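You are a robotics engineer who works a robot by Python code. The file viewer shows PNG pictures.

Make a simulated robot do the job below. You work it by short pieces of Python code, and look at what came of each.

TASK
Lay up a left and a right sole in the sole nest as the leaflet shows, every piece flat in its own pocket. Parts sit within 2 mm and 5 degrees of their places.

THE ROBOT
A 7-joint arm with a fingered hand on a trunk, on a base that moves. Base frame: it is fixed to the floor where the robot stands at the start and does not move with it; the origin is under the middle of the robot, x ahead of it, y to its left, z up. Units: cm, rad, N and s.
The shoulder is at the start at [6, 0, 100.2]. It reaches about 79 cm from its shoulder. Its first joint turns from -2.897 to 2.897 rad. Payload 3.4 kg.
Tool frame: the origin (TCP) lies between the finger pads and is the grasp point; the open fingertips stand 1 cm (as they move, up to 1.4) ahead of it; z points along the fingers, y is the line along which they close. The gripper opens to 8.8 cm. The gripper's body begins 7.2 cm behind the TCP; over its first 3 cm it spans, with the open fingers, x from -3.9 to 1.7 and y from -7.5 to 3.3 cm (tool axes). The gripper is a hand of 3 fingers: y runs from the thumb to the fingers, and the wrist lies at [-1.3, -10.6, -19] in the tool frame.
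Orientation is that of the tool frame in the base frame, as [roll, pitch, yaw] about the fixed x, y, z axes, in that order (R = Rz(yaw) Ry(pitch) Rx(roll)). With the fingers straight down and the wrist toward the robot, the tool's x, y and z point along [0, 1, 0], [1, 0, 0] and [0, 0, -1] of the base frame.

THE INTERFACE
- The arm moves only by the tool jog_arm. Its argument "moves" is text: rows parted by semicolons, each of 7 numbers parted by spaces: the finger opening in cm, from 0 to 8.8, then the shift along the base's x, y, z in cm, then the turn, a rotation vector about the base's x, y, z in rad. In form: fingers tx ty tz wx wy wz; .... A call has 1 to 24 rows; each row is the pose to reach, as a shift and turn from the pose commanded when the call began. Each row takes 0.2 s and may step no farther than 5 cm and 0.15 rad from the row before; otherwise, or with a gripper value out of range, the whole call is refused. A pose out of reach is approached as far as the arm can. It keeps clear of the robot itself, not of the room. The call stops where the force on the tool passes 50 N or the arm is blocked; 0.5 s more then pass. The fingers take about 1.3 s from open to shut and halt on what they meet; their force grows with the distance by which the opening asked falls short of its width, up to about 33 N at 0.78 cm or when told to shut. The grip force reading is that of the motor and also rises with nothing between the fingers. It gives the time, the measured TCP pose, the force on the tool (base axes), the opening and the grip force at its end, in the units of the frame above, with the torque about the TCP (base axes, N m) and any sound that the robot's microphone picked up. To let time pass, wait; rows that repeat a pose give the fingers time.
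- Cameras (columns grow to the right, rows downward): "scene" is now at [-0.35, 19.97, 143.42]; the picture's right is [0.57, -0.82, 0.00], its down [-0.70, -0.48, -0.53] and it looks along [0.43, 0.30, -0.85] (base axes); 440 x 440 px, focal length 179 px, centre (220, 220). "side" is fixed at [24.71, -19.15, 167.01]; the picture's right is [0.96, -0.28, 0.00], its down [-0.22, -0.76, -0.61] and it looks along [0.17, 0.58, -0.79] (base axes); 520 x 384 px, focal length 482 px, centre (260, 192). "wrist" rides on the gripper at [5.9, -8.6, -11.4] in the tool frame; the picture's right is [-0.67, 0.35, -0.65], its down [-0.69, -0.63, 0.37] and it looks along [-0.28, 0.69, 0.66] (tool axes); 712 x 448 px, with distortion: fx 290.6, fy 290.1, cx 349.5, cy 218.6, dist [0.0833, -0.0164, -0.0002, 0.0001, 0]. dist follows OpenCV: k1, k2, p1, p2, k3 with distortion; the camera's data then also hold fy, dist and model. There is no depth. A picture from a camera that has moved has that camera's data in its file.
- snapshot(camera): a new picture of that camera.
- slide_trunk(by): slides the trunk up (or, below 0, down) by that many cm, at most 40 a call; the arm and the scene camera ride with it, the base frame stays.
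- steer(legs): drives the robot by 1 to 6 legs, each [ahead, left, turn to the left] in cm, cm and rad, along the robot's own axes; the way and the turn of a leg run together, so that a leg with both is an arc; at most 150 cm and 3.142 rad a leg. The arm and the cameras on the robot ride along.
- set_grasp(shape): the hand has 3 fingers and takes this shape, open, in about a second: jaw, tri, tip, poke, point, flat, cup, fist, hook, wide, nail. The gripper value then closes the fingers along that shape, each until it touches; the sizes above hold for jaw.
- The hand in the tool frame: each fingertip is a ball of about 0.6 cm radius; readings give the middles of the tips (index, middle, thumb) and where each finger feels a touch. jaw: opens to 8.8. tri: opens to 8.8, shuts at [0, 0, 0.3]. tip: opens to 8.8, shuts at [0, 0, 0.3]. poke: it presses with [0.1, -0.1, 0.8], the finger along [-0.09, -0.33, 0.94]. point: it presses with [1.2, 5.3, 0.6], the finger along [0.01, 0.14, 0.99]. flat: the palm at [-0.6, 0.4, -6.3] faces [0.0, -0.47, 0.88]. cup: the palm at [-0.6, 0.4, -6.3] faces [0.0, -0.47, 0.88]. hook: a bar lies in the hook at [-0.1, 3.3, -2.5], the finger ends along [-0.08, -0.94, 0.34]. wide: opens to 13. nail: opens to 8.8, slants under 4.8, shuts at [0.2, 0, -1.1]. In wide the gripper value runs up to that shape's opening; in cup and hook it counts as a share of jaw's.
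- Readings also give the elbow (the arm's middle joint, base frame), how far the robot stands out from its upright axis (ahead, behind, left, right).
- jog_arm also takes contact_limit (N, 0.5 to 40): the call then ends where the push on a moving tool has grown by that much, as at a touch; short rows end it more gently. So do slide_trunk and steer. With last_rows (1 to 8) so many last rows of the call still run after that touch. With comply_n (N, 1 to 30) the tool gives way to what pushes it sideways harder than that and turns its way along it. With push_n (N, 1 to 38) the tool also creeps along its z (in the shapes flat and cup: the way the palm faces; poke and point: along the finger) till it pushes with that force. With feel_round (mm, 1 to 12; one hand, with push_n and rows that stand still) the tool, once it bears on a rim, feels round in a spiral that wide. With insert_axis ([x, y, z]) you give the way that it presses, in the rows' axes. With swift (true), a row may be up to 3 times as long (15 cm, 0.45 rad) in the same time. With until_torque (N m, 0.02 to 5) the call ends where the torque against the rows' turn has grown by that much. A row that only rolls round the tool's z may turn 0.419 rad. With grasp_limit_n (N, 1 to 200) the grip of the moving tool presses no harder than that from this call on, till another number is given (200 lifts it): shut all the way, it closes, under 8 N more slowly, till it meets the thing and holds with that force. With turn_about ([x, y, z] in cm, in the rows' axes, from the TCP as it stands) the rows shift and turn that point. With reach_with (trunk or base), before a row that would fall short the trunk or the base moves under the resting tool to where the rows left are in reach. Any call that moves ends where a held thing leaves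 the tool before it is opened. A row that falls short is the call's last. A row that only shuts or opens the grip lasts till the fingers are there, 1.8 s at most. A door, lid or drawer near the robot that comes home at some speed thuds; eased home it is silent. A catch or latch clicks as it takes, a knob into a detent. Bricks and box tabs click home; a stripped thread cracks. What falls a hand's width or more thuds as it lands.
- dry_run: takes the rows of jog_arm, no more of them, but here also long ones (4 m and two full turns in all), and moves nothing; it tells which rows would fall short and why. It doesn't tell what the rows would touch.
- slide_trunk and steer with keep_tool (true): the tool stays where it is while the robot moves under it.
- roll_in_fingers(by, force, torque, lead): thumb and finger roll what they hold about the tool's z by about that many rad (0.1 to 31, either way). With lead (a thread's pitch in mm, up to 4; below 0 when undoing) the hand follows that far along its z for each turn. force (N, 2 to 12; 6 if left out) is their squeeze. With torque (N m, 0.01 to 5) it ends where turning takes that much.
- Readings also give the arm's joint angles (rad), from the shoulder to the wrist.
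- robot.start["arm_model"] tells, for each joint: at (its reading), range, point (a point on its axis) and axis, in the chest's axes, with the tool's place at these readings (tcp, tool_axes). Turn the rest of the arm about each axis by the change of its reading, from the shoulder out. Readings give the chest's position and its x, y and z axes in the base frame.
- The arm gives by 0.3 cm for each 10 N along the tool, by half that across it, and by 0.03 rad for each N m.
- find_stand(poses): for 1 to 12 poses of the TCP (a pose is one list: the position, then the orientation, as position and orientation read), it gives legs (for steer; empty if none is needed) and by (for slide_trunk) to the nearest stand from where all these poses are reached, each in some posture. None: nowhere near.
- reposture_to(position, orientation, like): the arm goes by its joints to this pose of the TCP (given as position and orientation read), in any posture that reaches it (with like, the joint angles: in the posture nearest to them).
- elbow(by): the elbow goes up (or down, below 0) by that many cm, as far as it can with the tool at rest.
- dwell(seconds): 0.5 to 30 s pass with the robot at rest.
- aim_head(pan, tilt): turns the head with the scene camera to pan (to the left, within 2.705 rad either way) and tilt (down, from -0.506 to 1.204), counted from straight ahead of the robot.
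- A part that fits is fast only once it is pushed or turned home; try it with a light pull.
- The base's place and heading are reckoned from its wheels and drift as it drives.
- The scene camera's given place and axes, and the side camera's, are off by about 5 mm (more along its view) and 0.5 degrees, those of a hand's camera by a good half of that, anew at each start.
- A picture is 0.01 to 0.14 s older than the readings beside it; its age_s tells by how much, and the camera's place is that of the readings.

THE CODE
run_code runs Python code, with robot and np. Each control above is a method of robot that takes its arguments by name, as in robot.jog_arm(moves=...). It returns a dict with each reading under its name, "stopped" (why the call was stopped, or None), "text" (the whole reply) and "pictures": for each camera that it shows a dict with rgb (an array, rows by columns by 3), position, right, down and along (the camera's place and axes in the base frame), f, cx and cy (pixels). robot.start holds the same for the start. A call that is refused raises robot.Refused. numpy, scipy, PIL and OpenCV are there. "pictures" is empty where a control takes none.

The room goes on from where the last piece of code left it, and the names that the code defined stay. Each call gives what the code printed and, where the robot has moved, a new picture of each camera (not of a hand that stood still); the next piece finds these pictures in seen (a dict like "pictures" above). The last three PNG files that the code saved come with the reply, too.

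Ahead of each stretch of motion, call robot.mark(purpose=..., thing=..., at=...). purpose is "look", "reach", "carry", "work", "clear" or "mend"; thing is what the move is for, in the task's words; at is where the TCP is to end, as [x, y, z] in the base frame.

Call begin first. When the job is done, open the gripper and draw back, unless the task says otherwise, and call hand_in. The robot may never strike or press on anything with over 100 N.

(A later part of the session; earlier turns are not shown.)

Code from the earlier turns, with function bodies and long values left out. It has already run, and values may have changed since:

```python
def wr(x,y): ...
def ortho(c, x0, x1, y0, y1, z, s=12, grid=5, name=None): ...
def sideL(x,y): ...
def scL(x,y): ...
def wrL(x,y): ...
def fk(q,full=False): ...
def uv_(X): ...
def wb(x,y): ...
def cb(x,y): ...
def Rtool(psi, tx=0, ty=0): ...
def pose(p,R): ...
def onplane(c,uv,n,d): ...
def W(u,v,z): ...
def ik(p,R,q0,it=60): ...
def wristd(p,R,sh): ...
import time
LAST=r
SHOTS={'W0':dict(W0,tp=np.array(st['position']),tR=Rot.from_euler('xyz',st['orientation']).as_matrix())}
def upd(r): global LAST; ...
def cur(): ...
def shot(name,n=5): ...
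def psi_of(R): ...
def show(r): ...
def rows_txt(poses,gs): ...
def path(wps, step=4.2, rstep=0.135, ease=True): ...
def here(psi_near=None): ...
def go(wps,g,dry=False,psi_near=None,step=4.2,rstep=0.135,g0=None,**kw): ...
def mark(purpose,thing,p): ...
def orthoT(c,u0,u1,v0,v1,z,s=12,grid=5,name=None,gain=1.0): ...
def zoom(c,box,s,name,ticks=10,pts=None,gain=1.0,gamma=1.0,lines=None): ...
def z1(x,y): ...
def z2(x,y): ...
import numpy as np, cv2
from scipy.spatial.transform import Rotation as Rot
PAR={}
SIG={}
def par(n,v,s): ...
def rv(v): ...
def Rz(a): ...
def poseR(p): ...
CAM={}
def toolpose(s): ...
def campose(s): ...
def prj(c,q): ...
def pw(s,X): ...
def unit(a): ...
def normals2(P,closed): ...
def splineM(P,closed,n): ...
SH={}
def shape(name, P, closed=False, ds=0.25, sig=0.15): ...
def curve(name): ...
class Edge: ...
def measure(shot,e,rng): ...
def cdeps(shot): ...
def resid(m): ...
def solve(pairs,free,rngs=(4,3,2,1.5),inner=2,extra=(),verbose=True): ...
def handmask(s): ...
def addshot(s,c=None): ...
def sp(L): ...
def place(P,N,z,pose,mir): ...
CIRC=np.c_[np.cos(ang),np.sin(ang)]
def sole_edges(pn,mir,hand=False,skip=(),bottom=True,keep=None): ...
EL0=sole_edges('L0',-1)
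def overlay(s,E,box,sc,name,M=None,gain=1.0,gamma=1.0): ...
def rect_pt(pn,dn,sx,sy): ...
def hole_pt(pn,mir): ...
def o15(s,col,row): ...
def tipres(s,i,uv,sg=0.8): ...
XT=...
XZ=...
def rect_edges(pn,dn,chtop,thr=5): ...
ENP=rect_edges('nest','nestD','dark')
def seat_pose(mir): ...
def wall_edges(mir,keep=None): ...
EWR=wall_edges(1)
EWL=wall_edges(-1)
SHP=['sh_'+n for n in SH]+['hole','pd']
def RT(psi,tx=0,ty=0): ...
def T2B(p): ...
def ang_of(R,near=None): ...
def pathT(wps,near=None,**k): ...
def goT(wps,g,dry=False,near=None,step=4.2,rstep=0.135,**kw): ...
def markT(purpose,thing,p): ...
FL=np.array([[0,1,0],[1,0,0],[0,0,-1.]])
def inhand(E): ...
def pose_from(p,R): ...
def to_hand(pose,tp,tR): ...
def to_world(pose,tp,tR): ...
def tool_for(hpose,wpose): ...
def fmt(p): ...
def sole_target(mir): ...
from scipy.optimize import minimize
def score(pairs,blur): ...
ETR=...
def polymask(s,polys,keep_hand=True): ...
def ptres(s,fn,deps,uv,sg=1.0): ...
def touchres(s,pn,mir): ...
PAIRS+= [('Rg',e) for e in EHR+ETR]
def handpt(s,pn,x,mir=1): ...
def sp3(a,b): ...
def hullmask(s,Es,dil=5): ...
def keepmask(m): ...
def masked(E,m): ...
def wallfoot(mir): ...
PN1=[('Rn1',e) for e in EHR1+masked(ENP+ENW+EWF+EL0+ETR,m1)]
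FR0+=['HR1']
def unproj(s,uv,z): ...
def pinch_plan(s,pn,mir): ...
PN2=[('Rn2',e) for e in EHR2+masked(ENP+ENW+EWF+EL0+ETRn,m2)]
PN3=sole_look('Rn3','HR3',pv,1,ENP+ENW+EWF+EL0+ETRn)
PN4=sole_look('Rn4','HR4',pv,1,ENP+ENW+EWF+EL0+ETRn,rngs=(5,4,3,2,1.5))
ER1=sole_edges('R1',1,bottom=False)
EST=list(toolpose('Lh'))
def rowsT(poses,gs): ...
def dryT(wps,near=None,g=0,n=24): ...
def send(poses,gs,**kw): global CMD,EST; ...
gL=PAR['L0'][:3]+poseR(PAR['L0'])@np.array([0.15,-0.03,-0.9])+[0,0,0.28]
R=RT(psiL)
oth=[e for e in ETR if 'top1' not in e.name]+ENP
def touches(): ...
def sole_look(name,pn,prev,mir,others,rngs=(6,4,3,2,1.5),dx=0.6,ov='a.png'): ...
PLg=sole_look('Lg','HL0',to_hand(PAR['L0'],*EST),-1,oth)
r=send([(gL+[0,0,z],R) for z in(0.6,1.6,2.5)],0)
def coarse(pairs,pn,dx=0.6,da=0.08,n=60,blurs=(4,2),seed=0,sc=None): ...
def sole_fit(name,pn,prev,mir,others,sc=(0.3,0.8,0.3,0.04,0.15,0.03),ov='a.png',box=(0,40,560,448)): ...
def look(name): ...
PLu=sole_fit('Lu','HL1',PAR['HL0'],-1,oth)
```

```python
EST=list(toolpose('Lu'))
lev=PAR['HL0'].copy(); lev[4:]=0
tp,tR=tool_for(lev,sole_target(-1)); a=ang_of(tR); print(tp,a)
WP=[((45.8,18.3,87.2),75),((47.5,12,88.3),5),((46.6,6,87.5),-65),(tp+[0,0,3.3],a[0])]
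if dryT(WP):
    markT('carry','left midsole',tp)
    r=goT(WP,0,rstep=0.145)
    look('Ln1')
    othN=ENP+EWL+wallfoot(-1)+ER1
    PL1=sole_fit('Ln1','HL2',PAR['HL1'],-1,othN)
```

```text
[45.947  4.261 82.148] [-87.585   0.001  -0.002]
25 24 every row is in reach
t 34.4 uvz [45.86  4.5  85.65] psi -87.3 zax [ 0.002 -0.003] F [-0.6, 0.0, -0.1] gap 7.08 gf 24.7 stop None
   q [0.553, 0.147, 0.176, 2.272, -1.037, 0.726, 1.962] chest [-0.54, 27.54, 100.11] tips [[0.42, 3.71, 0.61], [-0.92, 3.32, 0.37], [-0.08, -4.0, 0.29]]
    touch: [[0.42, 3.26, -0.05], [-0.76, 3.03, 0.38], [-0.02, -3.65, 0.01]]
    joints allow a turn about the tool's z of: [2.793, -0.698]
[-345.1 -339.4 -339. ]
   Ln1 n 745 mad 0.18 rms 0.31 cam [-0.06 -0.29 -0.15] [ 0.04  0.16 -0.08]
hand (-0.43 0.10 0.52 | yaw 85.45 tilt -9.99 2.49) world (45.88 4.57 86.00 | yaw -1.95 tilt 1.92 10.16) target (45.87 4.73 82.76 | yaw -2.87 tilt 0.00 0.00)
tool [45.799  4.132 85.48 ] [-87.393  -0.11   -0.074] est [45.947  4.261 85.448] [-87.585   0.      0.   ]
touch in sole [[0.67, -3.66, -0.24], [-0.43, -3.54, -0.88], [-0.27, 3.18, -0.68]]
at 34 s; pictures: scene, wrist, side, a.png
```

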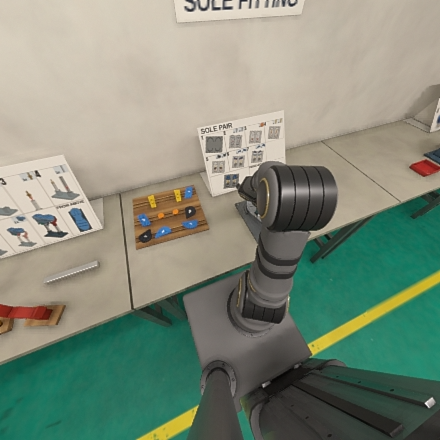

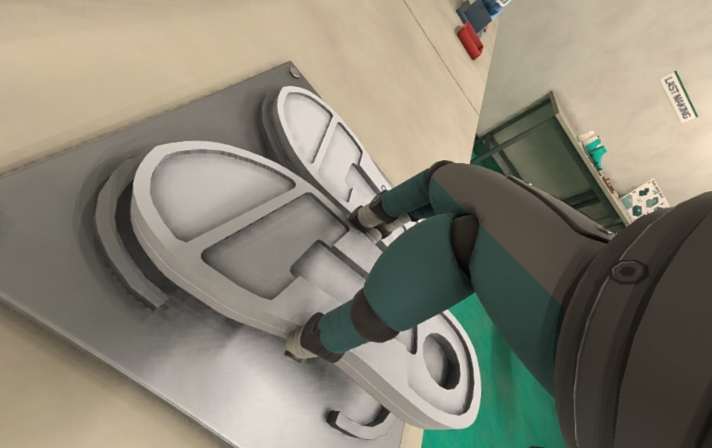

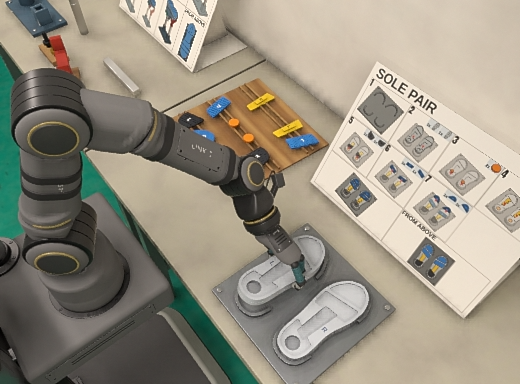

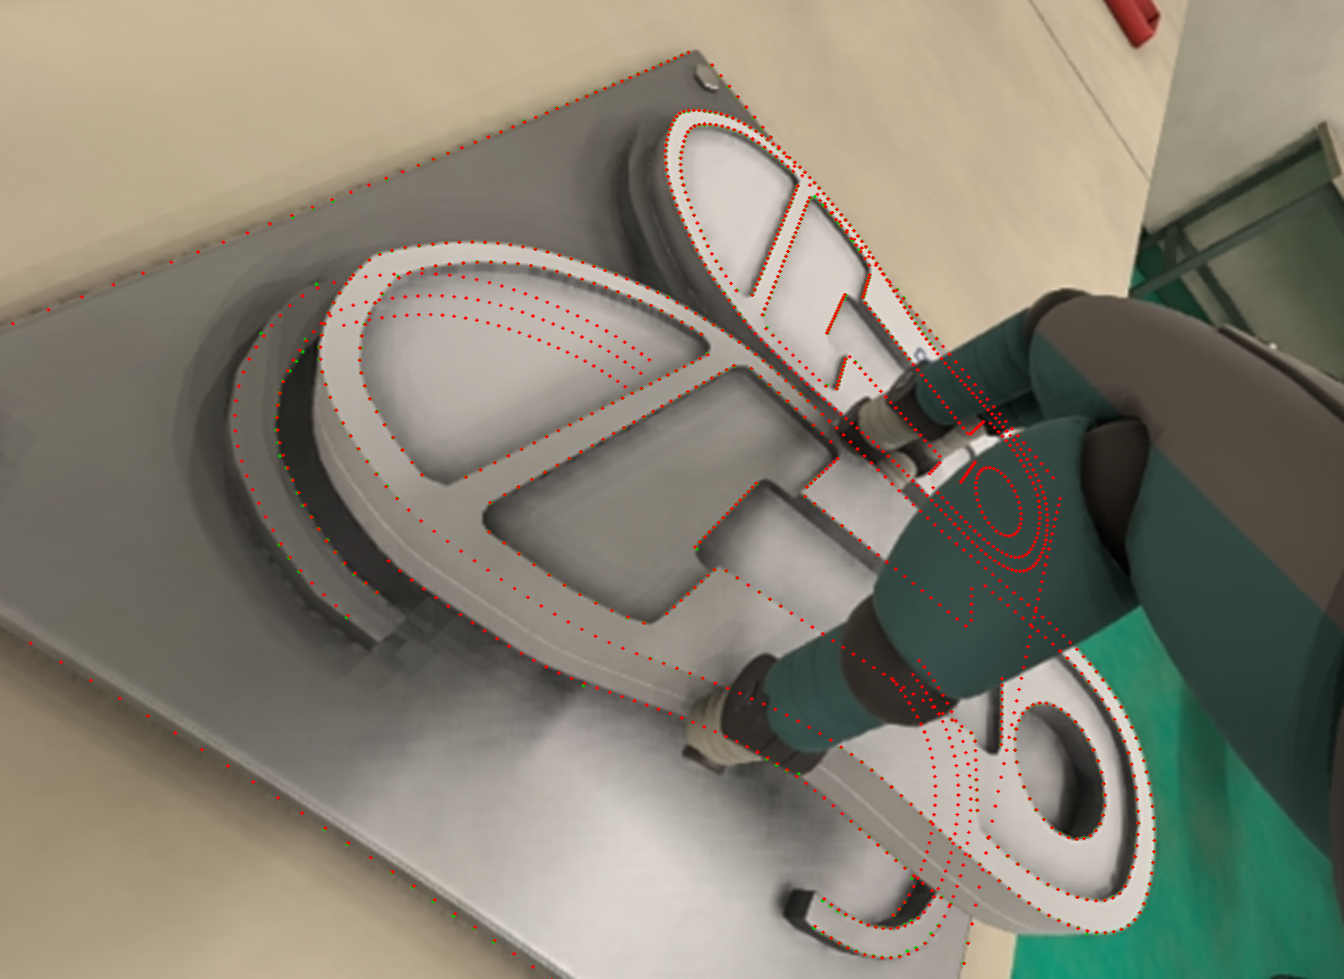

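```python
def touchres(s,pn,mir):
    T=SHOTS[s]['touch']; T=T[np.isfinite(T).all(1)]@FL
    def fn():
        q=(T-PAR[pn][:3])@poseR(PAR[pn]); q[:,1]*=mir; P,N=curve('out'); k=np.argmin(np.linalg.norm(q[:,None,:2]-P[None],axis=2),1)
        return np.sum((q[:,:2]-P[k])*N[k],1)/0.12
    return (fn,[pn])
addshot('S3'); CAM['S3']['off']=None
CAM['S3']['mask']=polymask('S3',[[(0,90),(130,150),(215,180),(300,160),(310,215),(250,250),(190,290),(160,384),(0,384)]],False)
PAR['cam_S3']=PAR['cam_S1']   # same fixed camera
same=lambda a,b:((lambda:(PAR[a]-PAR[b])/1e-4),[a,b])
PAR['cam_S3']=PAR['cam_S1'].copy(); SIG['cam_S3'][:]=100
PS3=[('S3',e) for e in ER1+ENP+EWL+EWR[1::2]+ETR]
PN1=[p for p in PN1 if 'tray:top1' not in p[1].name]; PLh=[('Lh',e) for e in EL0+oth]
XH=[touchres('Rg','HR',1),touchres('Rn1','HR1',1),touchres('Rn2','HR2',1),touchres('Rn3','HR3',1),touchres('Rn4','HR4',1),touchres('Lg','HL0',-1),touchres('Lu','HL1',-1),touchres('Ln1','HL2',-1)]
XZ2=[((lambda:np.r_[PAR['R1'][2]-PAR['nest'][2]-PAR['soleT'][0],PAR['R1'][4:]*10]/0.02),['R1','nest','soleT'])]
GP=PAIRS+PN1+PN2+PN3+[p for p in PN4 if 'HR4:bot' not in p[1].name]+PLh+PLg+PLu+PL1+PS3
GF=FR0+['seat','wall']+SHP+['cam_'+s for s in('Rn2','Rn3','Rn4','Lh','Lg','Lu','Ln1','S3')]+['HR2','HR3','HR4','HL0','HL1','HL2','R1']
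t0=time.time(); M,sd=solve(GP,GF,rngs=(2,1.5,1.5),extra=XT+XZ+XZ2+XH+[same('cam_S1','cam_S3')]); print(time.time()-t0)
for f in ['mount','nest','nestD','trayD','ztab','seat','wall','soleT','pd','hole']: print(f,PAR[f],sd[f])
print('R1',fmt(PAR['R1']),'target',fmt(sole_target(1)))
print('L',fmt(to_world(PAR['HL2'],*toolpose('Ln1'))),'target',fmt(sole_target(-1)))
```

```text
W0 n 1301 mad 0.15 rms 0.19 cam [ 0.   -0.    0.07] [ 0.04 -0.12  0.01]
   W1 n 1140 mad 0.27 rms 0.31 cam [-0.03  0.17 -0.03] [-0.04 -0.02  0.02]
   Rh n 720 mad 0.12 rms 0.18 cam [ 0.02  0.   -0.02] [ 0.02 -0.04  0.09]
   Rh2 n 582 mad 0.12 rms 0.17 cam [-0.1   0.09 -0.01] [ 0.06 -0.01  0.09]
   S1 n 1863 mad 0.15 rms 0.18 cam [-0.03 -0.2  -0.73] [0.23 0.31 0.23]
   C1 n 746 mad 0.19 rms 0.24 cam [-0.31 -0.21  0.58] [-0.05  0.19  0.54]
   Rg n 419 mad 0.11 rms 0.14 cam [-0.01  0.04 -0.01] [ 0.01 -0.01  0.06]
   Rn1 n 958 mad 0.18 rms 0.25 cam [-0.02 -0.06  0.06] [-0.06  0.07 -0.02]
   Rn2 n 875 mad 0.16 rms 0.22 cam [-0.02 -0.01 -0.03] [-0.08 -0.04  0.  ]
   Rn3 n 918 mad 0.16 rms 0.23 cam [ 0.11 -0.05 -0.01] [-0.02 -0.09 -0.08]
   Rn4 n 900 mad 0.16 rms 0.21 cam [-0.02 -0.02  0.  ] [-0.02 -0.06 -0.08]
   Lh n 467 mad 0.11 rms 0.14 cam [0.09 0.06 0.04] [-0.05  0.05 -0.  ]
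   Lg n 468 mad 0.10 rms 0.18 cam [ 0.06  0.03 -0.05] [ 0.   -0.03 -0.04]
   Lu n 439 mad 0.11 rms 0.19 cam [ 0.04 -0.1   0.01] [ 0.01 -0.02 -0.02]
   Ln1 n 773 mad 0.15 rms 0.29 cam [-0.1  -0.14 -0.06] [-0.07  0.05 -0.03]
   S3 n 1110 mad 0.17 rms 0.23 cam [-0.03 -0.2  -0.73] [0.23 0.31 0.23]
13.830486536026001
mount [ 0.194 -0.328 -0.352 -0.002 -0.003  0.001] [0.032 0.026 0.039 0.001 0.001 0.001]
nest [45.924 -0.648 80.853  0.007  0.     0.   ] [0.039 0.032 0.045 0.001 0.    0.   ]
nestD [12.487 12.497  0.787] [0.008 0.01  0.012]
trayD [14.019 15.034  0.551] [0.015 0.013 0.018]
ztab [80.067] [0.045]
seat [-0.068 -5.48   0.058] [0.005 0.005 0.001]
wall [0.072 0.576 0.876] [0.005 0.003 0.006]
soleT [ 2.001 -0.021] [0.008 0.01 ]
pd [0.302] [0.003]
hole [-7.415  0.292  1.368] [0.012 0.009 0.001]
R1 (45.92 -6.15 82.91 | yaw 4.00 tilt -0.03 0.05) target (45.89 -6.13 82.85 | yaw 3.69 tilt 0.00 0.00)
L (45.79 4.67 86.05 | yaw -2.10 tilt 1.82 10.17) target (45.82 4.83 82.85 | yaw -2.93 tilt 0.00 0.00)
at 34 s; pictures: none, as the robot has not moved
```

```python
def pitched(t,deg,pivot,lift=(0,0,0)):
    Rt=poseR(t); pw_=t[:3]+Rt@np.array(pivot); Rr=rv(Rt[:,1]*np.radians(deg)); return pose_from(pw_+Rr@(t[:3]-pw_)+np.array(lift),Rr@Rt)
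A_=pitched(sole_target(-1),4.2,(10.15,0,-1.1),(-0.06,0,0.12)); print(fmt(A_))
EST=list(toolpose('Ln1')); p0,R0=EST
tp,tR=tool_for(PAR['HL2'],A_); print(tp,ang_of(tR))
def slerp(R0,R1,k): return rv(Rot.from_matrix(R1@R0.T).as_rotvec()*k)@R0
ps=[(np.r_[(p0+(tp-p0)*a)[:2],p0[2]+(tp[2]-p0[2])*b],slerp(R0,tR,a)) for a,b in[(0.5,0.1),(1,0.35),(1,0.65),(1,0.88),(1,1)]]
r=send(ps,0,contact_limit=6); show(r)
look('Ln2'); PL2=sole_fit('Ln2','HL3',PAR['HL2'],-1,othN,sc=(0.2,0.3,0.2,0.02,0.1,0.03))
```

```text
(45.87 4.83 83.71 | yaw -2.93 tilt 0.22 4.20)
[45.879  4.424 83.24 ] [-88.127  -2.153   5.918]
t 36.0 uvz [46.01  4.58 83.1 ] psi -88.4 zax [ 0.1   -0.032] F [0.1, 0.4, 0.1] gap 7.08 gf 24.0 stop None
   q [0.52, 0.19, 0.147, 2.353, -1.278, 0.641, 2.295] chest [-0.54, 27.54, 100.11] tips [[0.42, 3.71, 0.61], [-0.92, 3.32, 0.37], [-0.08, -4.0, 0.29]]
    touch: [[0.49, 3.2, -0.08], [-0.81, 2.88, 0.49], [0.0, -3.66, -0.05]]
    joints allow a turn about the tool's z of: [2.967, -0.524]
[-348.8 -342.1 -340.7]
   Ln2 n 760 mad 0.13 rms 0.25 cam [-0.14 -0.03 -0.02] [-0.03  0.02  0.02]
hand (-0.39 0.06 0.49 | yaw 85.25 tilt -9.60 2.49) world (45.87 4.83 83.59 | yaw -3.16 tilt 0.41 3.98) target (45.82 4.83 82.85 | yaw -2.93 tilt 0.00 0.00)
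tool [45.875  4.425 83.111] [-88.364  -1.971   5.631] est [45.879  4.424 83.24 ] [-88.127  -2.153   5.918]
touch in sole [[0.78, -3.55, -0.17], [-0.43, -3.36, -0.96], [-0.24, 3.24, -0.58]]
at 36 s; pictures: scene, wrist, side, a.png
```

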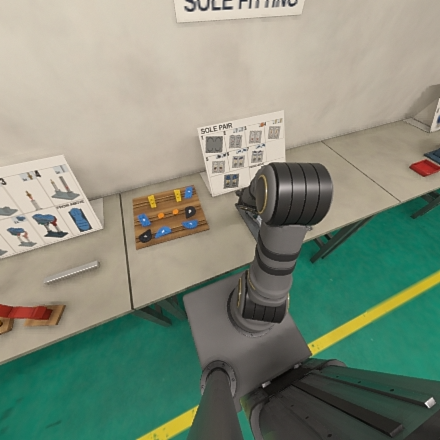

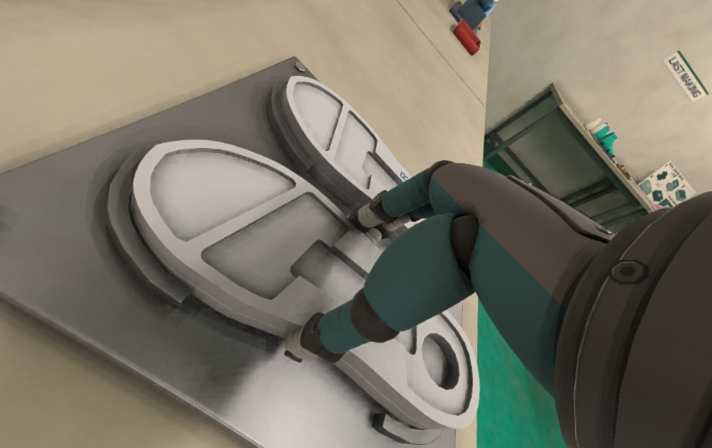

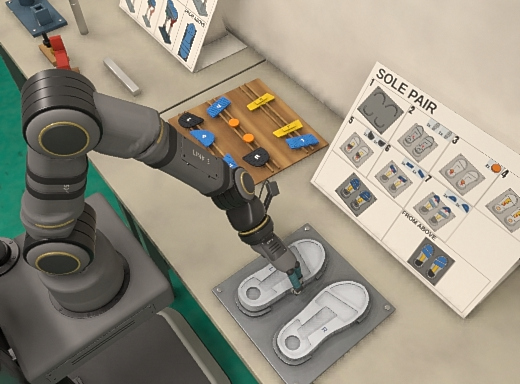

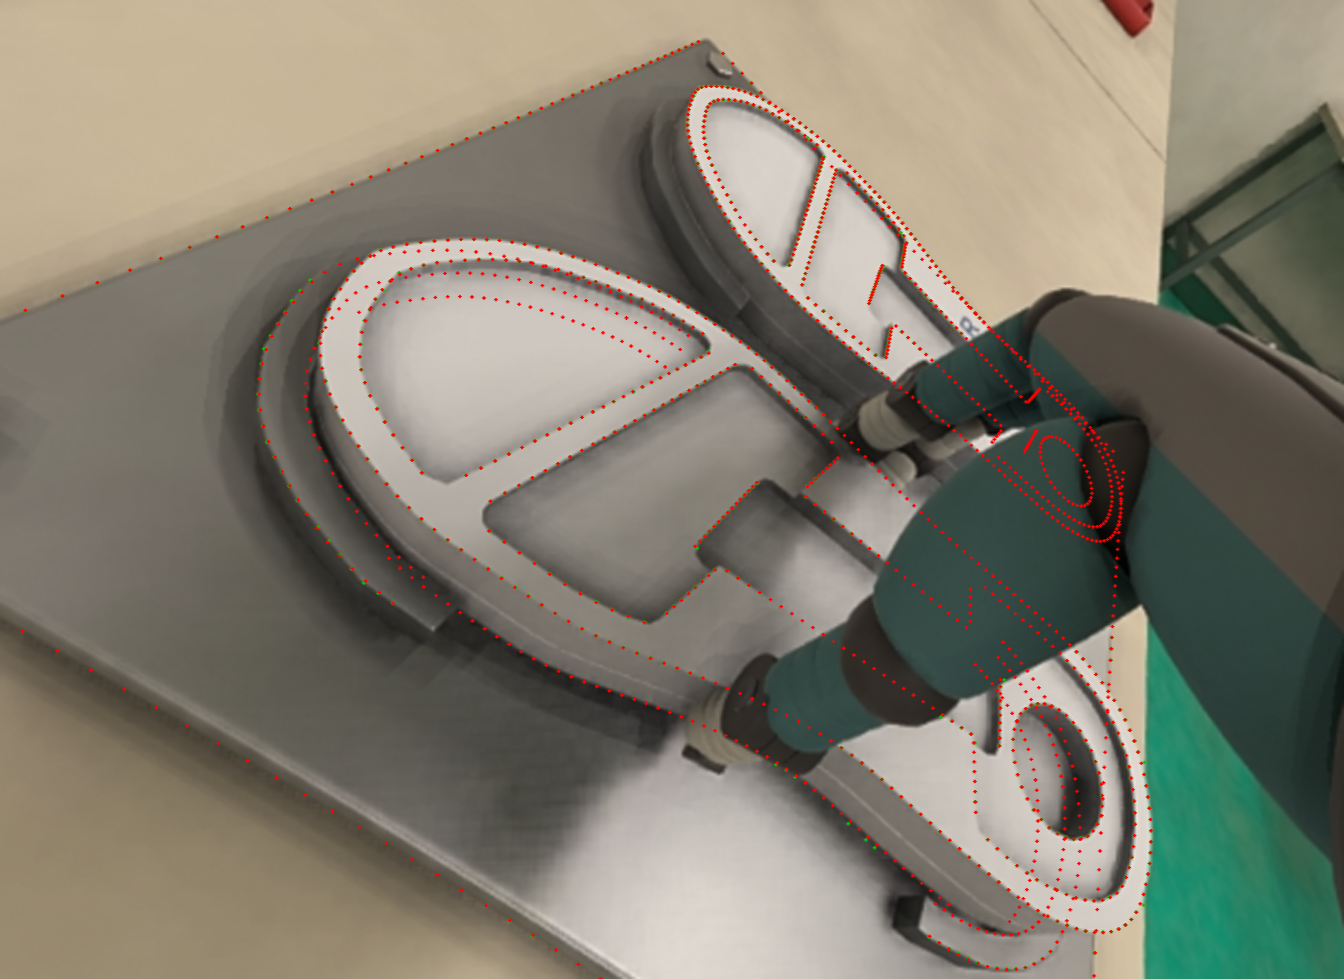

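```python
EST=list(toolpose('Ln2')); p0,R0=EST
t=sole_target(-1); t[0]+=0.05; t[2]+=0.0
tp,tR=tool_for(PAR['HL3'],t); print(tp,ang_of(tR))
ps=[(np.r_[(p0+(tp-p0)*a)[:2],p0[2]+(tp[2]-p0[2])*b],slerp(R0,tR,b)) for a,b in[(0.4,0.25),(0.7,0.55),(1,0.85),(1,1)]]
r=send(ps,0,contact_limit=6); show(r)
look('Ln3'); PL3=sole_fit('Ln3','HL4',PAR['HL3'],-1,ENP+EWL+ER1,sc=(0.2,0.3,0.2,0.02,0.06,0.03))
```

```text
[45.906  4.426 82.383] [-88.183  -2.489   9.599]
t 37.6 uvz [45.93  4.55 82.52] psi -88.1 zax [ 0.17  -0.037] F [-1.5, -0.3, 1.0] gap 7.08 gf 24.2 stop None
   q [0.511, 0.188, 0.124, 2.405, -1.442, 0.583, 2.487] chest [-0.56, 27.54, 100.11] tips [[0.5, 3.62, 0.59], [-0.99, 3.24, 0.4], [-0.04, -4.0, 0.34]]
    touch: [[0.59, 3.2, -0.08], [-0.86, 2.85, 0.4], [0.05, -3.67, -0.06]]
    joints allow a turn about the tool's z of: [2.967, -0.349]
[-376.  -375.4 -374.6]
   Ln3 n 769 mad 0.13 rms 0.22 cam [-0.01 -0.   -0.04] [-0.01 -0.03 -0.06]
hand (-0.38 0.05 0.48 | yaw 85.10 tilt -9.68 2.55) world (45.88 4.85 82.90 | yaw -2.85 tilt 0.09 0.01) target (45.82 4.83 82.85 | yaw -2.93 tilt 0.00 0.00)
tool [45.925  4.454 82.433] [-87.959  -2.463   9.679] est [45.906  4.426 82.383] [-88.183  -2.489   9.599]
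touch in sole [[0.89, -3.53, -0.14], [-0.48, -3.32, -0.87], [-0.2, 3.27, -0.56]]
at 38 s; pictures: scene, wrist, side, a.png
```

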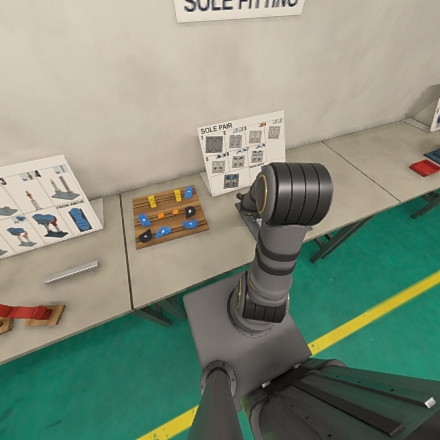

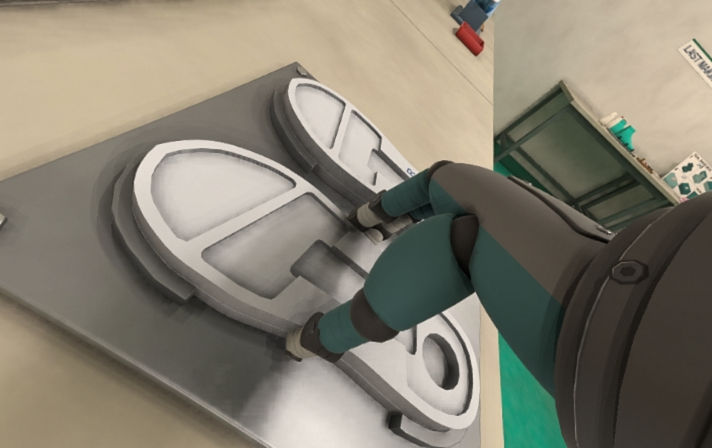

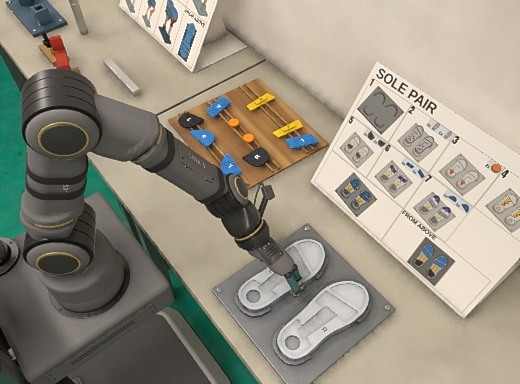

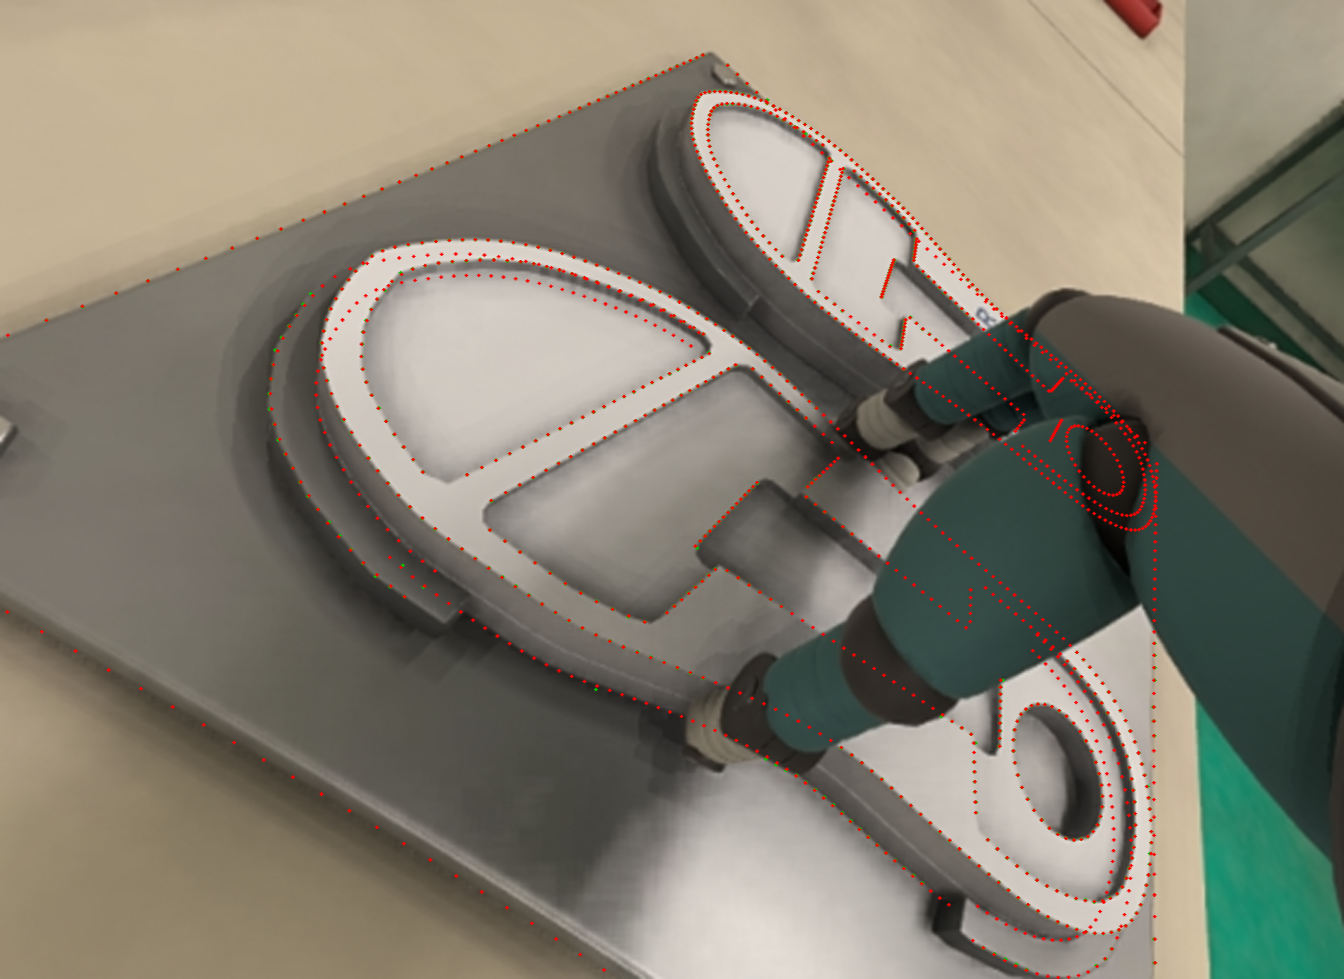

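```python
par('L1',to_world(PAR['HL4'],*toolpose('Ln3')),[.3,.3,.3,.02,.01,.01]); EL1=sole_edges('L1',-1,bottom=False)
def camdict(s):
    p,R=campose(s); c={k:v for k,v in CAM[s].items() if k in('rgb','f','fy','cx','cy','dist')}; c['position']=T2B(p); c['right'],c['down'],c['along']=[T2B(x) for x in R.T]; return c
def cpts(n): h=SH[n]; return h['P']+h['N']*PAR['sh_'+n][:,None]
def isect(a,b):
    (p,q),(r_,s_)=a,b; t=np.linalg.solve(np.c_[q-p,r_-s_],r_-p)[0]; return p+(q-p)*t
def inset(P,d): return P-normals2(P,False)*d
cl=0.08
def ends(P): return (P[0],P[1]),(P[-2],P[-1])
def chain(segs):
    segs=[inset(np.array(s),cl) for s in segs]; n=len(segs); out=[]
    C=[isect(ends(segs[i-1])[1],ends(segs[i])[0]) for i in range(n)]
    for i,s in enumerate(segs):
        s=s.copy(); s[0]=C[i]; s[-1]=C[(i+1)%n]; out.append(s)
    return out
SEG={'heel':chain([cpts('hp'),[cpts('hf1')[0],cpts('hf2')[1]]]),'fore':chain([[cpts('f1')[0],cpts('f2')[1]],cpts('f3'),cpts('f4'),cpts('f5')]),
     'toe':chain([cpts('t1'),cpts('t2')]),'shank':chain([cpts('s1'),cpts('s3'),cpts('s2'),cpts('s4')])}
CEN={}
for k,segs in SEG.items():
    P=np.vstack([s[:-1] for s in segs]); x,y=P.T; cr=x*np.roll(y,-1)-np.roll(x,-1)*y; CEN[k]=np.array([((x+np.roll(x,-1))*cr).sum(),((y+np.roll(y,-1))*cr).sum()])/3/cr.sum()
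    for i,s in enumerate(segs): shape('%s%d'%(k,i),s-CEN[k],ds=0.2,sig=0.06)
    print(k,CEN[k],[np.round(s[0]-CEN[k],2).tolist() for s in segs])
CEN['pad']=PAR['hole'][:2].copy()
for k,t in dict(heel=0.6,fore=0.6,toe=0.6,shank=0.25,pad=0.6).items(): par('T_'+k,[t],0.2)
par('padr',[1.29],0.08); par('rib',[0,0,1.6,0.5,0.5,-0.06],[.5,.3,.4,.2,.3,.05])
def outline(k):
    if k=='pad': return [(CIRC*PAR['padr'][0],CIRC)]
    return [curve('%s%d'%(k,i)) for i in range(len(SEG[k]))]
sc_=20; im=orthoT(camdict('S1'),48,81,25,59,81.9,s=sc_,grid=0).astype(np.float32); R_,G_,B_=im[...,0],im[...,1],im[...,2]
MK={'blue':(B_-R_>30),'black':(im.max(2)<85)&(R_-B_<12),'yellow':(G_-B_>95)&(R_-G_<55),'orange':(R_-B_>155)&(R_-G_>65)}
INIT={'heelL':('heel','black',56,53.2),'heelR':('heel','black',61.3,32.8),'foreL':('fore','blue',73.2,30.3),'foreR':('fore','blue',64.2,52.5),'toeL':('toe','blue',54.6,34.4),'toeR':('toe','blue',55.4,46),'shankL':('shank','yellow',73.2,35.3),'shankR':('shank','yellow',73.8,47.6),'padA':('pad','orange',63.6,39),'padB':('pad','orange',64,45.4)}
from scipy import ndimage as ndi
KIND={};MIR={}
for n,(k,col,u,v) in INIT.items():
    lab,_=ndi.label(ndi.binary_fill_holes(ndi.binary_closing(MK[col],iterations=4))); rr,cc=int((81-u)*sc_),int((59-v)*sc_); m=lab==lab[rr,cc]; cr,ccol=ndi.center_of_mass(m); u,v=81-(cr+.5)/sc_,59-(ccol+.5)/sc_
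    P=np.vstack([p for p,_ in outline(k)]); res=[]
    for mir in(1,-1):
        best=(0,0)
        for a in np.arange(-180,180,2 if k!='pad' else 400):
            Q=(P*[1,mir])@Rz(np.radians(a))[:2,:2].T+[u,v]; t=np.zeros(m.shape,np.uint8); cv2.fillPoly(t,[np.round(np.c_[(59-Q[:,1])*sc_-.5,(81-Q[:,0])*sc_-.5]*8).astype(np.int32)],1,shift=3)
            best=max(best,((m&(t>0)).sum()/(m|(t>0)).sum(),a))
        res.append(best)
    mir=-1 if n.endswith('L') else 1; KIND[n]=k; MIR[n]=mir; a=res[0 if mir==1 else 1][1]
    print(n,'%.2f %.2f'%(u,v),'as R %.3f %d, as L %.3f %d'%(*res[0],*res[1]))
    par(n,[u,v,81.9 if k!='shank' else 81.6,np.radians(a),0,0],[1,1,1,.2,1e-4,1e-4])
orthoT(camdict('S1'),48,81,25,59,81.9,s=36,grid=2,name='a.png');
```

```text
heel [-6.727  0.389] [[3.06, 2.35], [1.25, -2.72]]
fore [ 3.17  -0.341] [[-2.23, 3.32], [-1.09, -3.03], [2.25, -3.49], [0.94, 3.42]]
toe [ 7.123 -0.469] [[-2.27, 3.43], [-0.94, -3.35]]
shank [-1.519  0.002] [[3.49, 1.04], [-3.71, 1.36], [-4.22, -0.6], [3.72, -1.65]]
heelL 54.91 52.48 as R 0.774 -84, as L 0.781 4
heelR 60.73 32.32 as R 0.856 104, as L 0.832 76
foreL 72.23 29.86 as R 0.832 -126, as L 0.894 -100
foreR 63.42 52.17 as R 0.923 -84, as L 0.847 -62
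toeL 54.05 34.15 as R 0.823 158, as L 0.947 -176
toeR 54.56 45.69 as R 0.911 -6, as L 0.826 18
shankL 72.43 35.11 as R 0.914 0, as L 0.952 -10
shankR 73.12 47.08 as R 0.942 8, as L 0.913 -2
padA 62.88 38.71 as R 0.942 -180, as L 0.942 -180
padB 63.20 45.13 as R 0.929 -180, as L 0.929 -180
at 38 s; pictures: a.png
```

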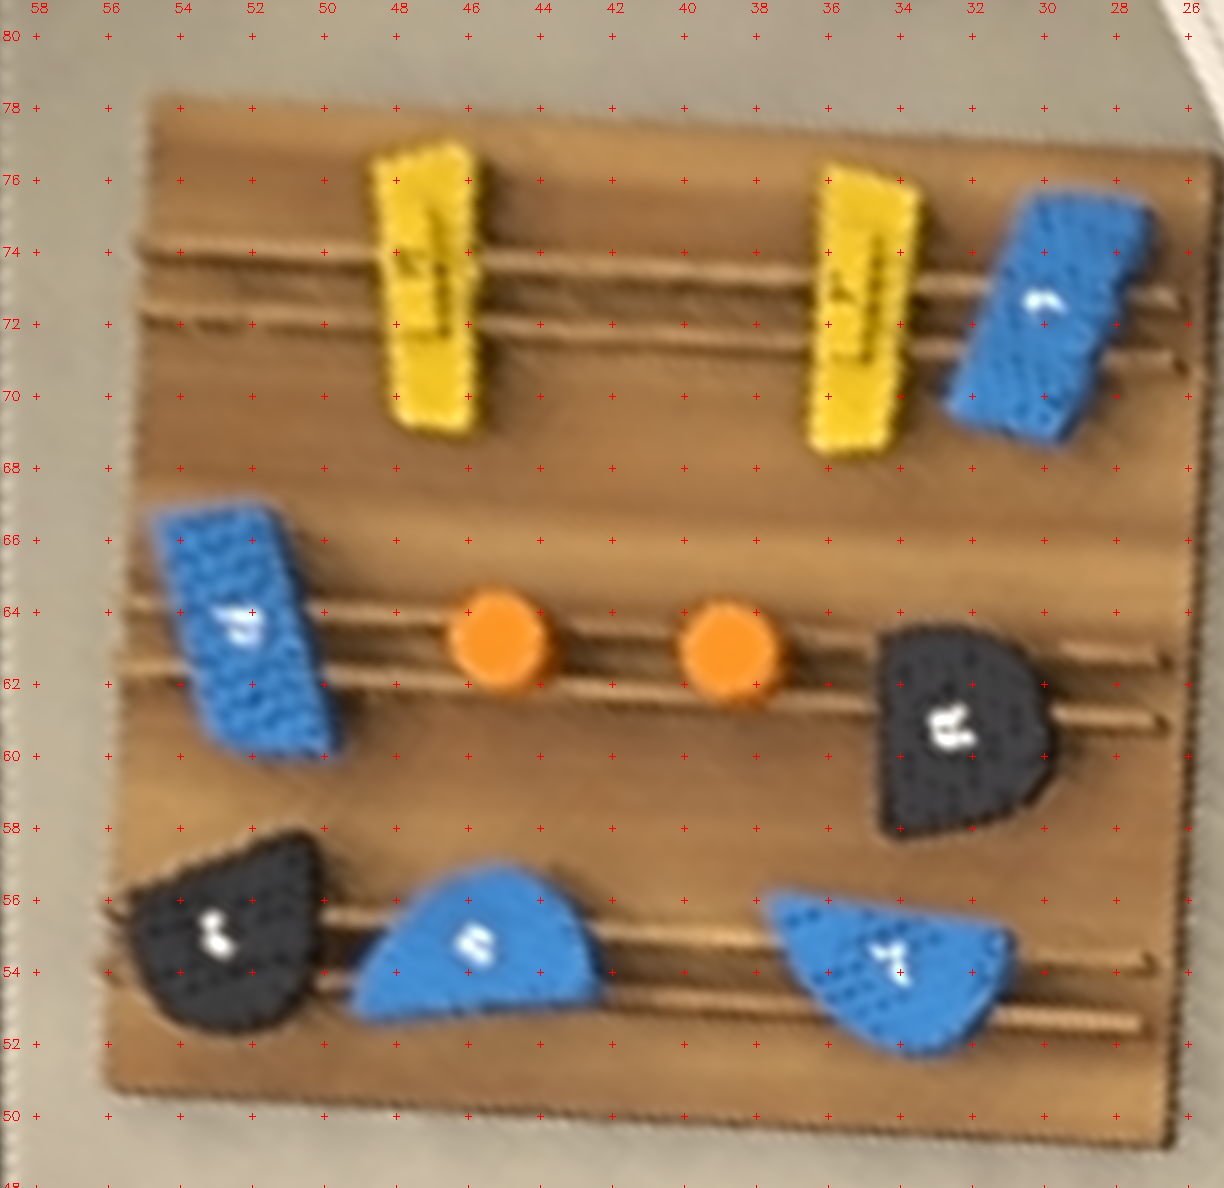

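```python
PCH={'heel':('dark',8),'fore':('blue',8),'toe':('blue',8),'shank':('yellow',6),'pad':('orange',5)}
def shp(k): return ['padr'] if k=='pad' else ['sh_%s%d'%(k,i) for i in range(len(SEG[k]))]
def piece_edges(pn,k,mir,bottom=True,inner=True,rib=True):
    E=[]; ch,thr=PCH[k]
    for i in range(len(shp(k))):
        get=(lambda i=i:curve('%s%d'%(k,i))) if k!='pad' else (lambda:(CIRC*PAR['padr'][0],CIRC))
        d=[pn,shp(k)[i]]; n=len(get()[0]); kp=None if k=='pad' else (lambda s,X,uv:(np.arange(len(X))>0)&(np.arange(len(X))<len(X)-1))
        top=lambda get=get:place(*get(),0,PAR[pn],mir)
        E.append(Edge('%s:top%d'%(pn,i),top,d,ch,'back',thr,sig=0.3,keep=kp))
        if bottom: E.append(Edge('%s:bot%d'%(pn,i),lambda get=get:place(*get(),-PAR['T_'+k][0],PAR[pn],mir),d+['T_'+k],ch,'front',thr,sig=0.4,keep=kp))
        if inner: E.append(Edge('%s:in%d'%(pn,i),top,d,'lum','front2',2.5,sig=0.5,keep=kp))
    if k=='shank' and rib:
        t=np.linspace(-0.85,0.85,14)
        for j,(nx,ny) in enumerate([(1,0),(0,1),(-1,0),(0,-1)]):
            def fn(top,nx=nx,ny=ny):
                x,y,a,b,h,an=PAR['rib']; Q=Rz(an)[:2,:2]; P=np.c_[nx*a-ny*a*t,ny*b+nx*b*t]@Q.T+[x,y]; return place(P,np.tile(Q@[nx,ny],(len(t),1)),h*top,PAR[pn],mir)
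            E.append(Edge('%s:rib%d'%(pn,j),lambda fn=fn:fn(1),[pn,'rib'],'lum','all',2.5,sig=0.5)); E.append(Edge('%s:ribf%d'%(pn,j),lambda fn=fn:fn(0),[pn,'rib'],'dark','front2',2.5,sig=0.7))
    return E
PE={n:piece_edges(n,KIND[n],MIR[n],rib=False) for n in INIT}
SIG['heelR'][4:]=0.2; PAR['heelR'][5]=-0.12; PAR['heelR'][2]-=0.2
TS=['W0','W1','Rh','Rh2','Rg','S1']
for n in INIT:
    P_=[(s,e) for s in TS for e in PE[n] if ':in' not in e.name]
    sc=coarse(P_,n,sc=(0.3,0.3,0.3,0.06*(KIND[n]!='pad'),0.1*(n=='heelR'),0.1*(n=='heelR')),n=20,blurs=(2,1))
    if KIND[n]=='pad': SIG[n][3]=1e-4
PP=[(s,e) for s in TS for n in INIT for e in PE[n] if not(s in('S1','W1') and ':in' in e.name)]
PFREE=list(INIT)+['T_'+k for k in PCH]
M,sd=solve(PP,PFREE,rngs=(2.5,2,1.5))
M,sd=solve(PP,PFREE+sum([shp(k) for k in PCH],[]),rngs=(2,1.5,1.5))
for n in INIT: print(n,fmt(PAR[n]),sd[n][:3])
for k in PCH: print(k,PAR['T_'+k],[PAR[s].round(2).tolist() for s in shp(k)])
AP=sum(PE.values(),[])
overlay('W0',AP,(70,0,330,140),5,'a.png',M); overlay('Rh2',AP,(310,70,480,210),7,'b.png',M); overlay('S1',AP,(165,85,330,185),8,'c.png',M);
```

```text
W0 n 683 mad 0.27 rms 0.37 cam [ 0.   -0.    0.07] [ 0.04 -0.12  0.01]
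   W1 n 153 mad 0.37 rms 0.39 cam [-0.03  0.17 -0.03] [-0.04 -0.02  0.02]
   Rh n 392 mad 0.25 rms 0.35 cam [ 0.02  0.   -0.02] [ 0.02 -0.04  0.09]
   Rh2 n 378 mad 0.32 rms 0.38 cam [-0.1   0.09 -0.01] [ 0.06 -0.01  0.09]
   Rg n 406 mad 0.55 rms 0.44 cam [-0.01  0.04 -0.01] [ 0.01 -0.01  0.06]
   S1 n 756 mad 0.23 rms 0.34 cam [-0.03 -0.2  -0.73] [0.23 0.31 0.23]
   W0 n 682 mad 0.24 rms 0.35 cam [ 0.   -0.    0.07] [ 0.04 -0.12  0.01]
   W1 n 151 mad 0.41 rms 0.36 cam [-0.03  0.17 -0.03] [-0.04 -0.02  0.02]
   Rh n 385 mad 0.20 rms 0.28 cam [ 0.02  0.   -0.02] [ 0.02 -0.04  0.09]
   Rh2 n 387 mad 0.25 rms 0.31 cam [-0.1   0.09 -0.01] [ 0.06 -0.01  0.09]
   Rg n 420 mad 0.50 rms 0.42 cam [-0.01  0.04 -0.01] [ 0.01 -0.01  0.06]
   S1 n 748 mad 0.26 rms 0.36 cam [-0.03 -0.2  -0.73] [0.23 0.31 0.23]
heelL (55.03 52.80 81.86 | yaw 1.51 tilt 0.00 -0.00) [0.034 0.023 0.016]
heelR (60.94 32.66 81.78 | yaw 100.12 tilt -2.11 -9.67) [0.054 0.038 0.046]
foreL (72.37 30.02 81.89 | yaw -100.97 tilt 0.00 0.00) [0.065 0.039 0.045]
foreR (63.57 52.33 81.85 | yaw -85.94 tilt 0.00 -0.00) [0.038 0.032 0.014]
toeL (54.17 34.32 81.86 | yaw -177.42 tilt -0.00 -0.00) [0.038 0.037 0.03 ]
toeR (54.63 45.79 81.87 | yaw -5.61 tilt -0.00 -0.00) [0.039 0.032 0.026]
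shankL (72.72 35.35 81.60 | yaw -10.21 tilt -0.00 -0.00) [0.054 0.039 0.02 ]
shankR (73.33 47.32 81.60 | yaw 7.19 tilt 0.00 -0.00) [0.054 0.032 0.018]
padA (62.80 38.63 82.10 | yaw -180.00 tilt -0.00 -0.00) [0.073 0.03  0.058]
padB (63.19 45.04 82.07 | yaw -180.00 tilt -0.00 -0.00) [0.04  0.019 0.02 ]
heel [0.87] [[-0.04, -0.03, -0.01, -0.01, -0.02, -0.01, 0.01, 0.02, 0.03, 0.01, 0.0, -0.02, -0.04, -0.07, 0.0], [0.06, -0.02]]
fore [0.45] [[-0.01, -0.02], [0.02, 0.05, 0.06, 0.01], [0.02, -0.02], [0.02, 0.1, 0.01]]
toe [0.428] [[0.02, 0.03], [-0.0, 0.02, -0.01, 0.0, 0.02, 0.02, -0.0, 0.01, 0.03, -0.03]]
shank [0.134] [[-0.0, 0.01], [0.03, 0.04], [0.03, 0.01], [0.03, 0.05]]
pad [0.569] [[1.26]]
at 38 s; pictures: a.png, b.png, c.png
```

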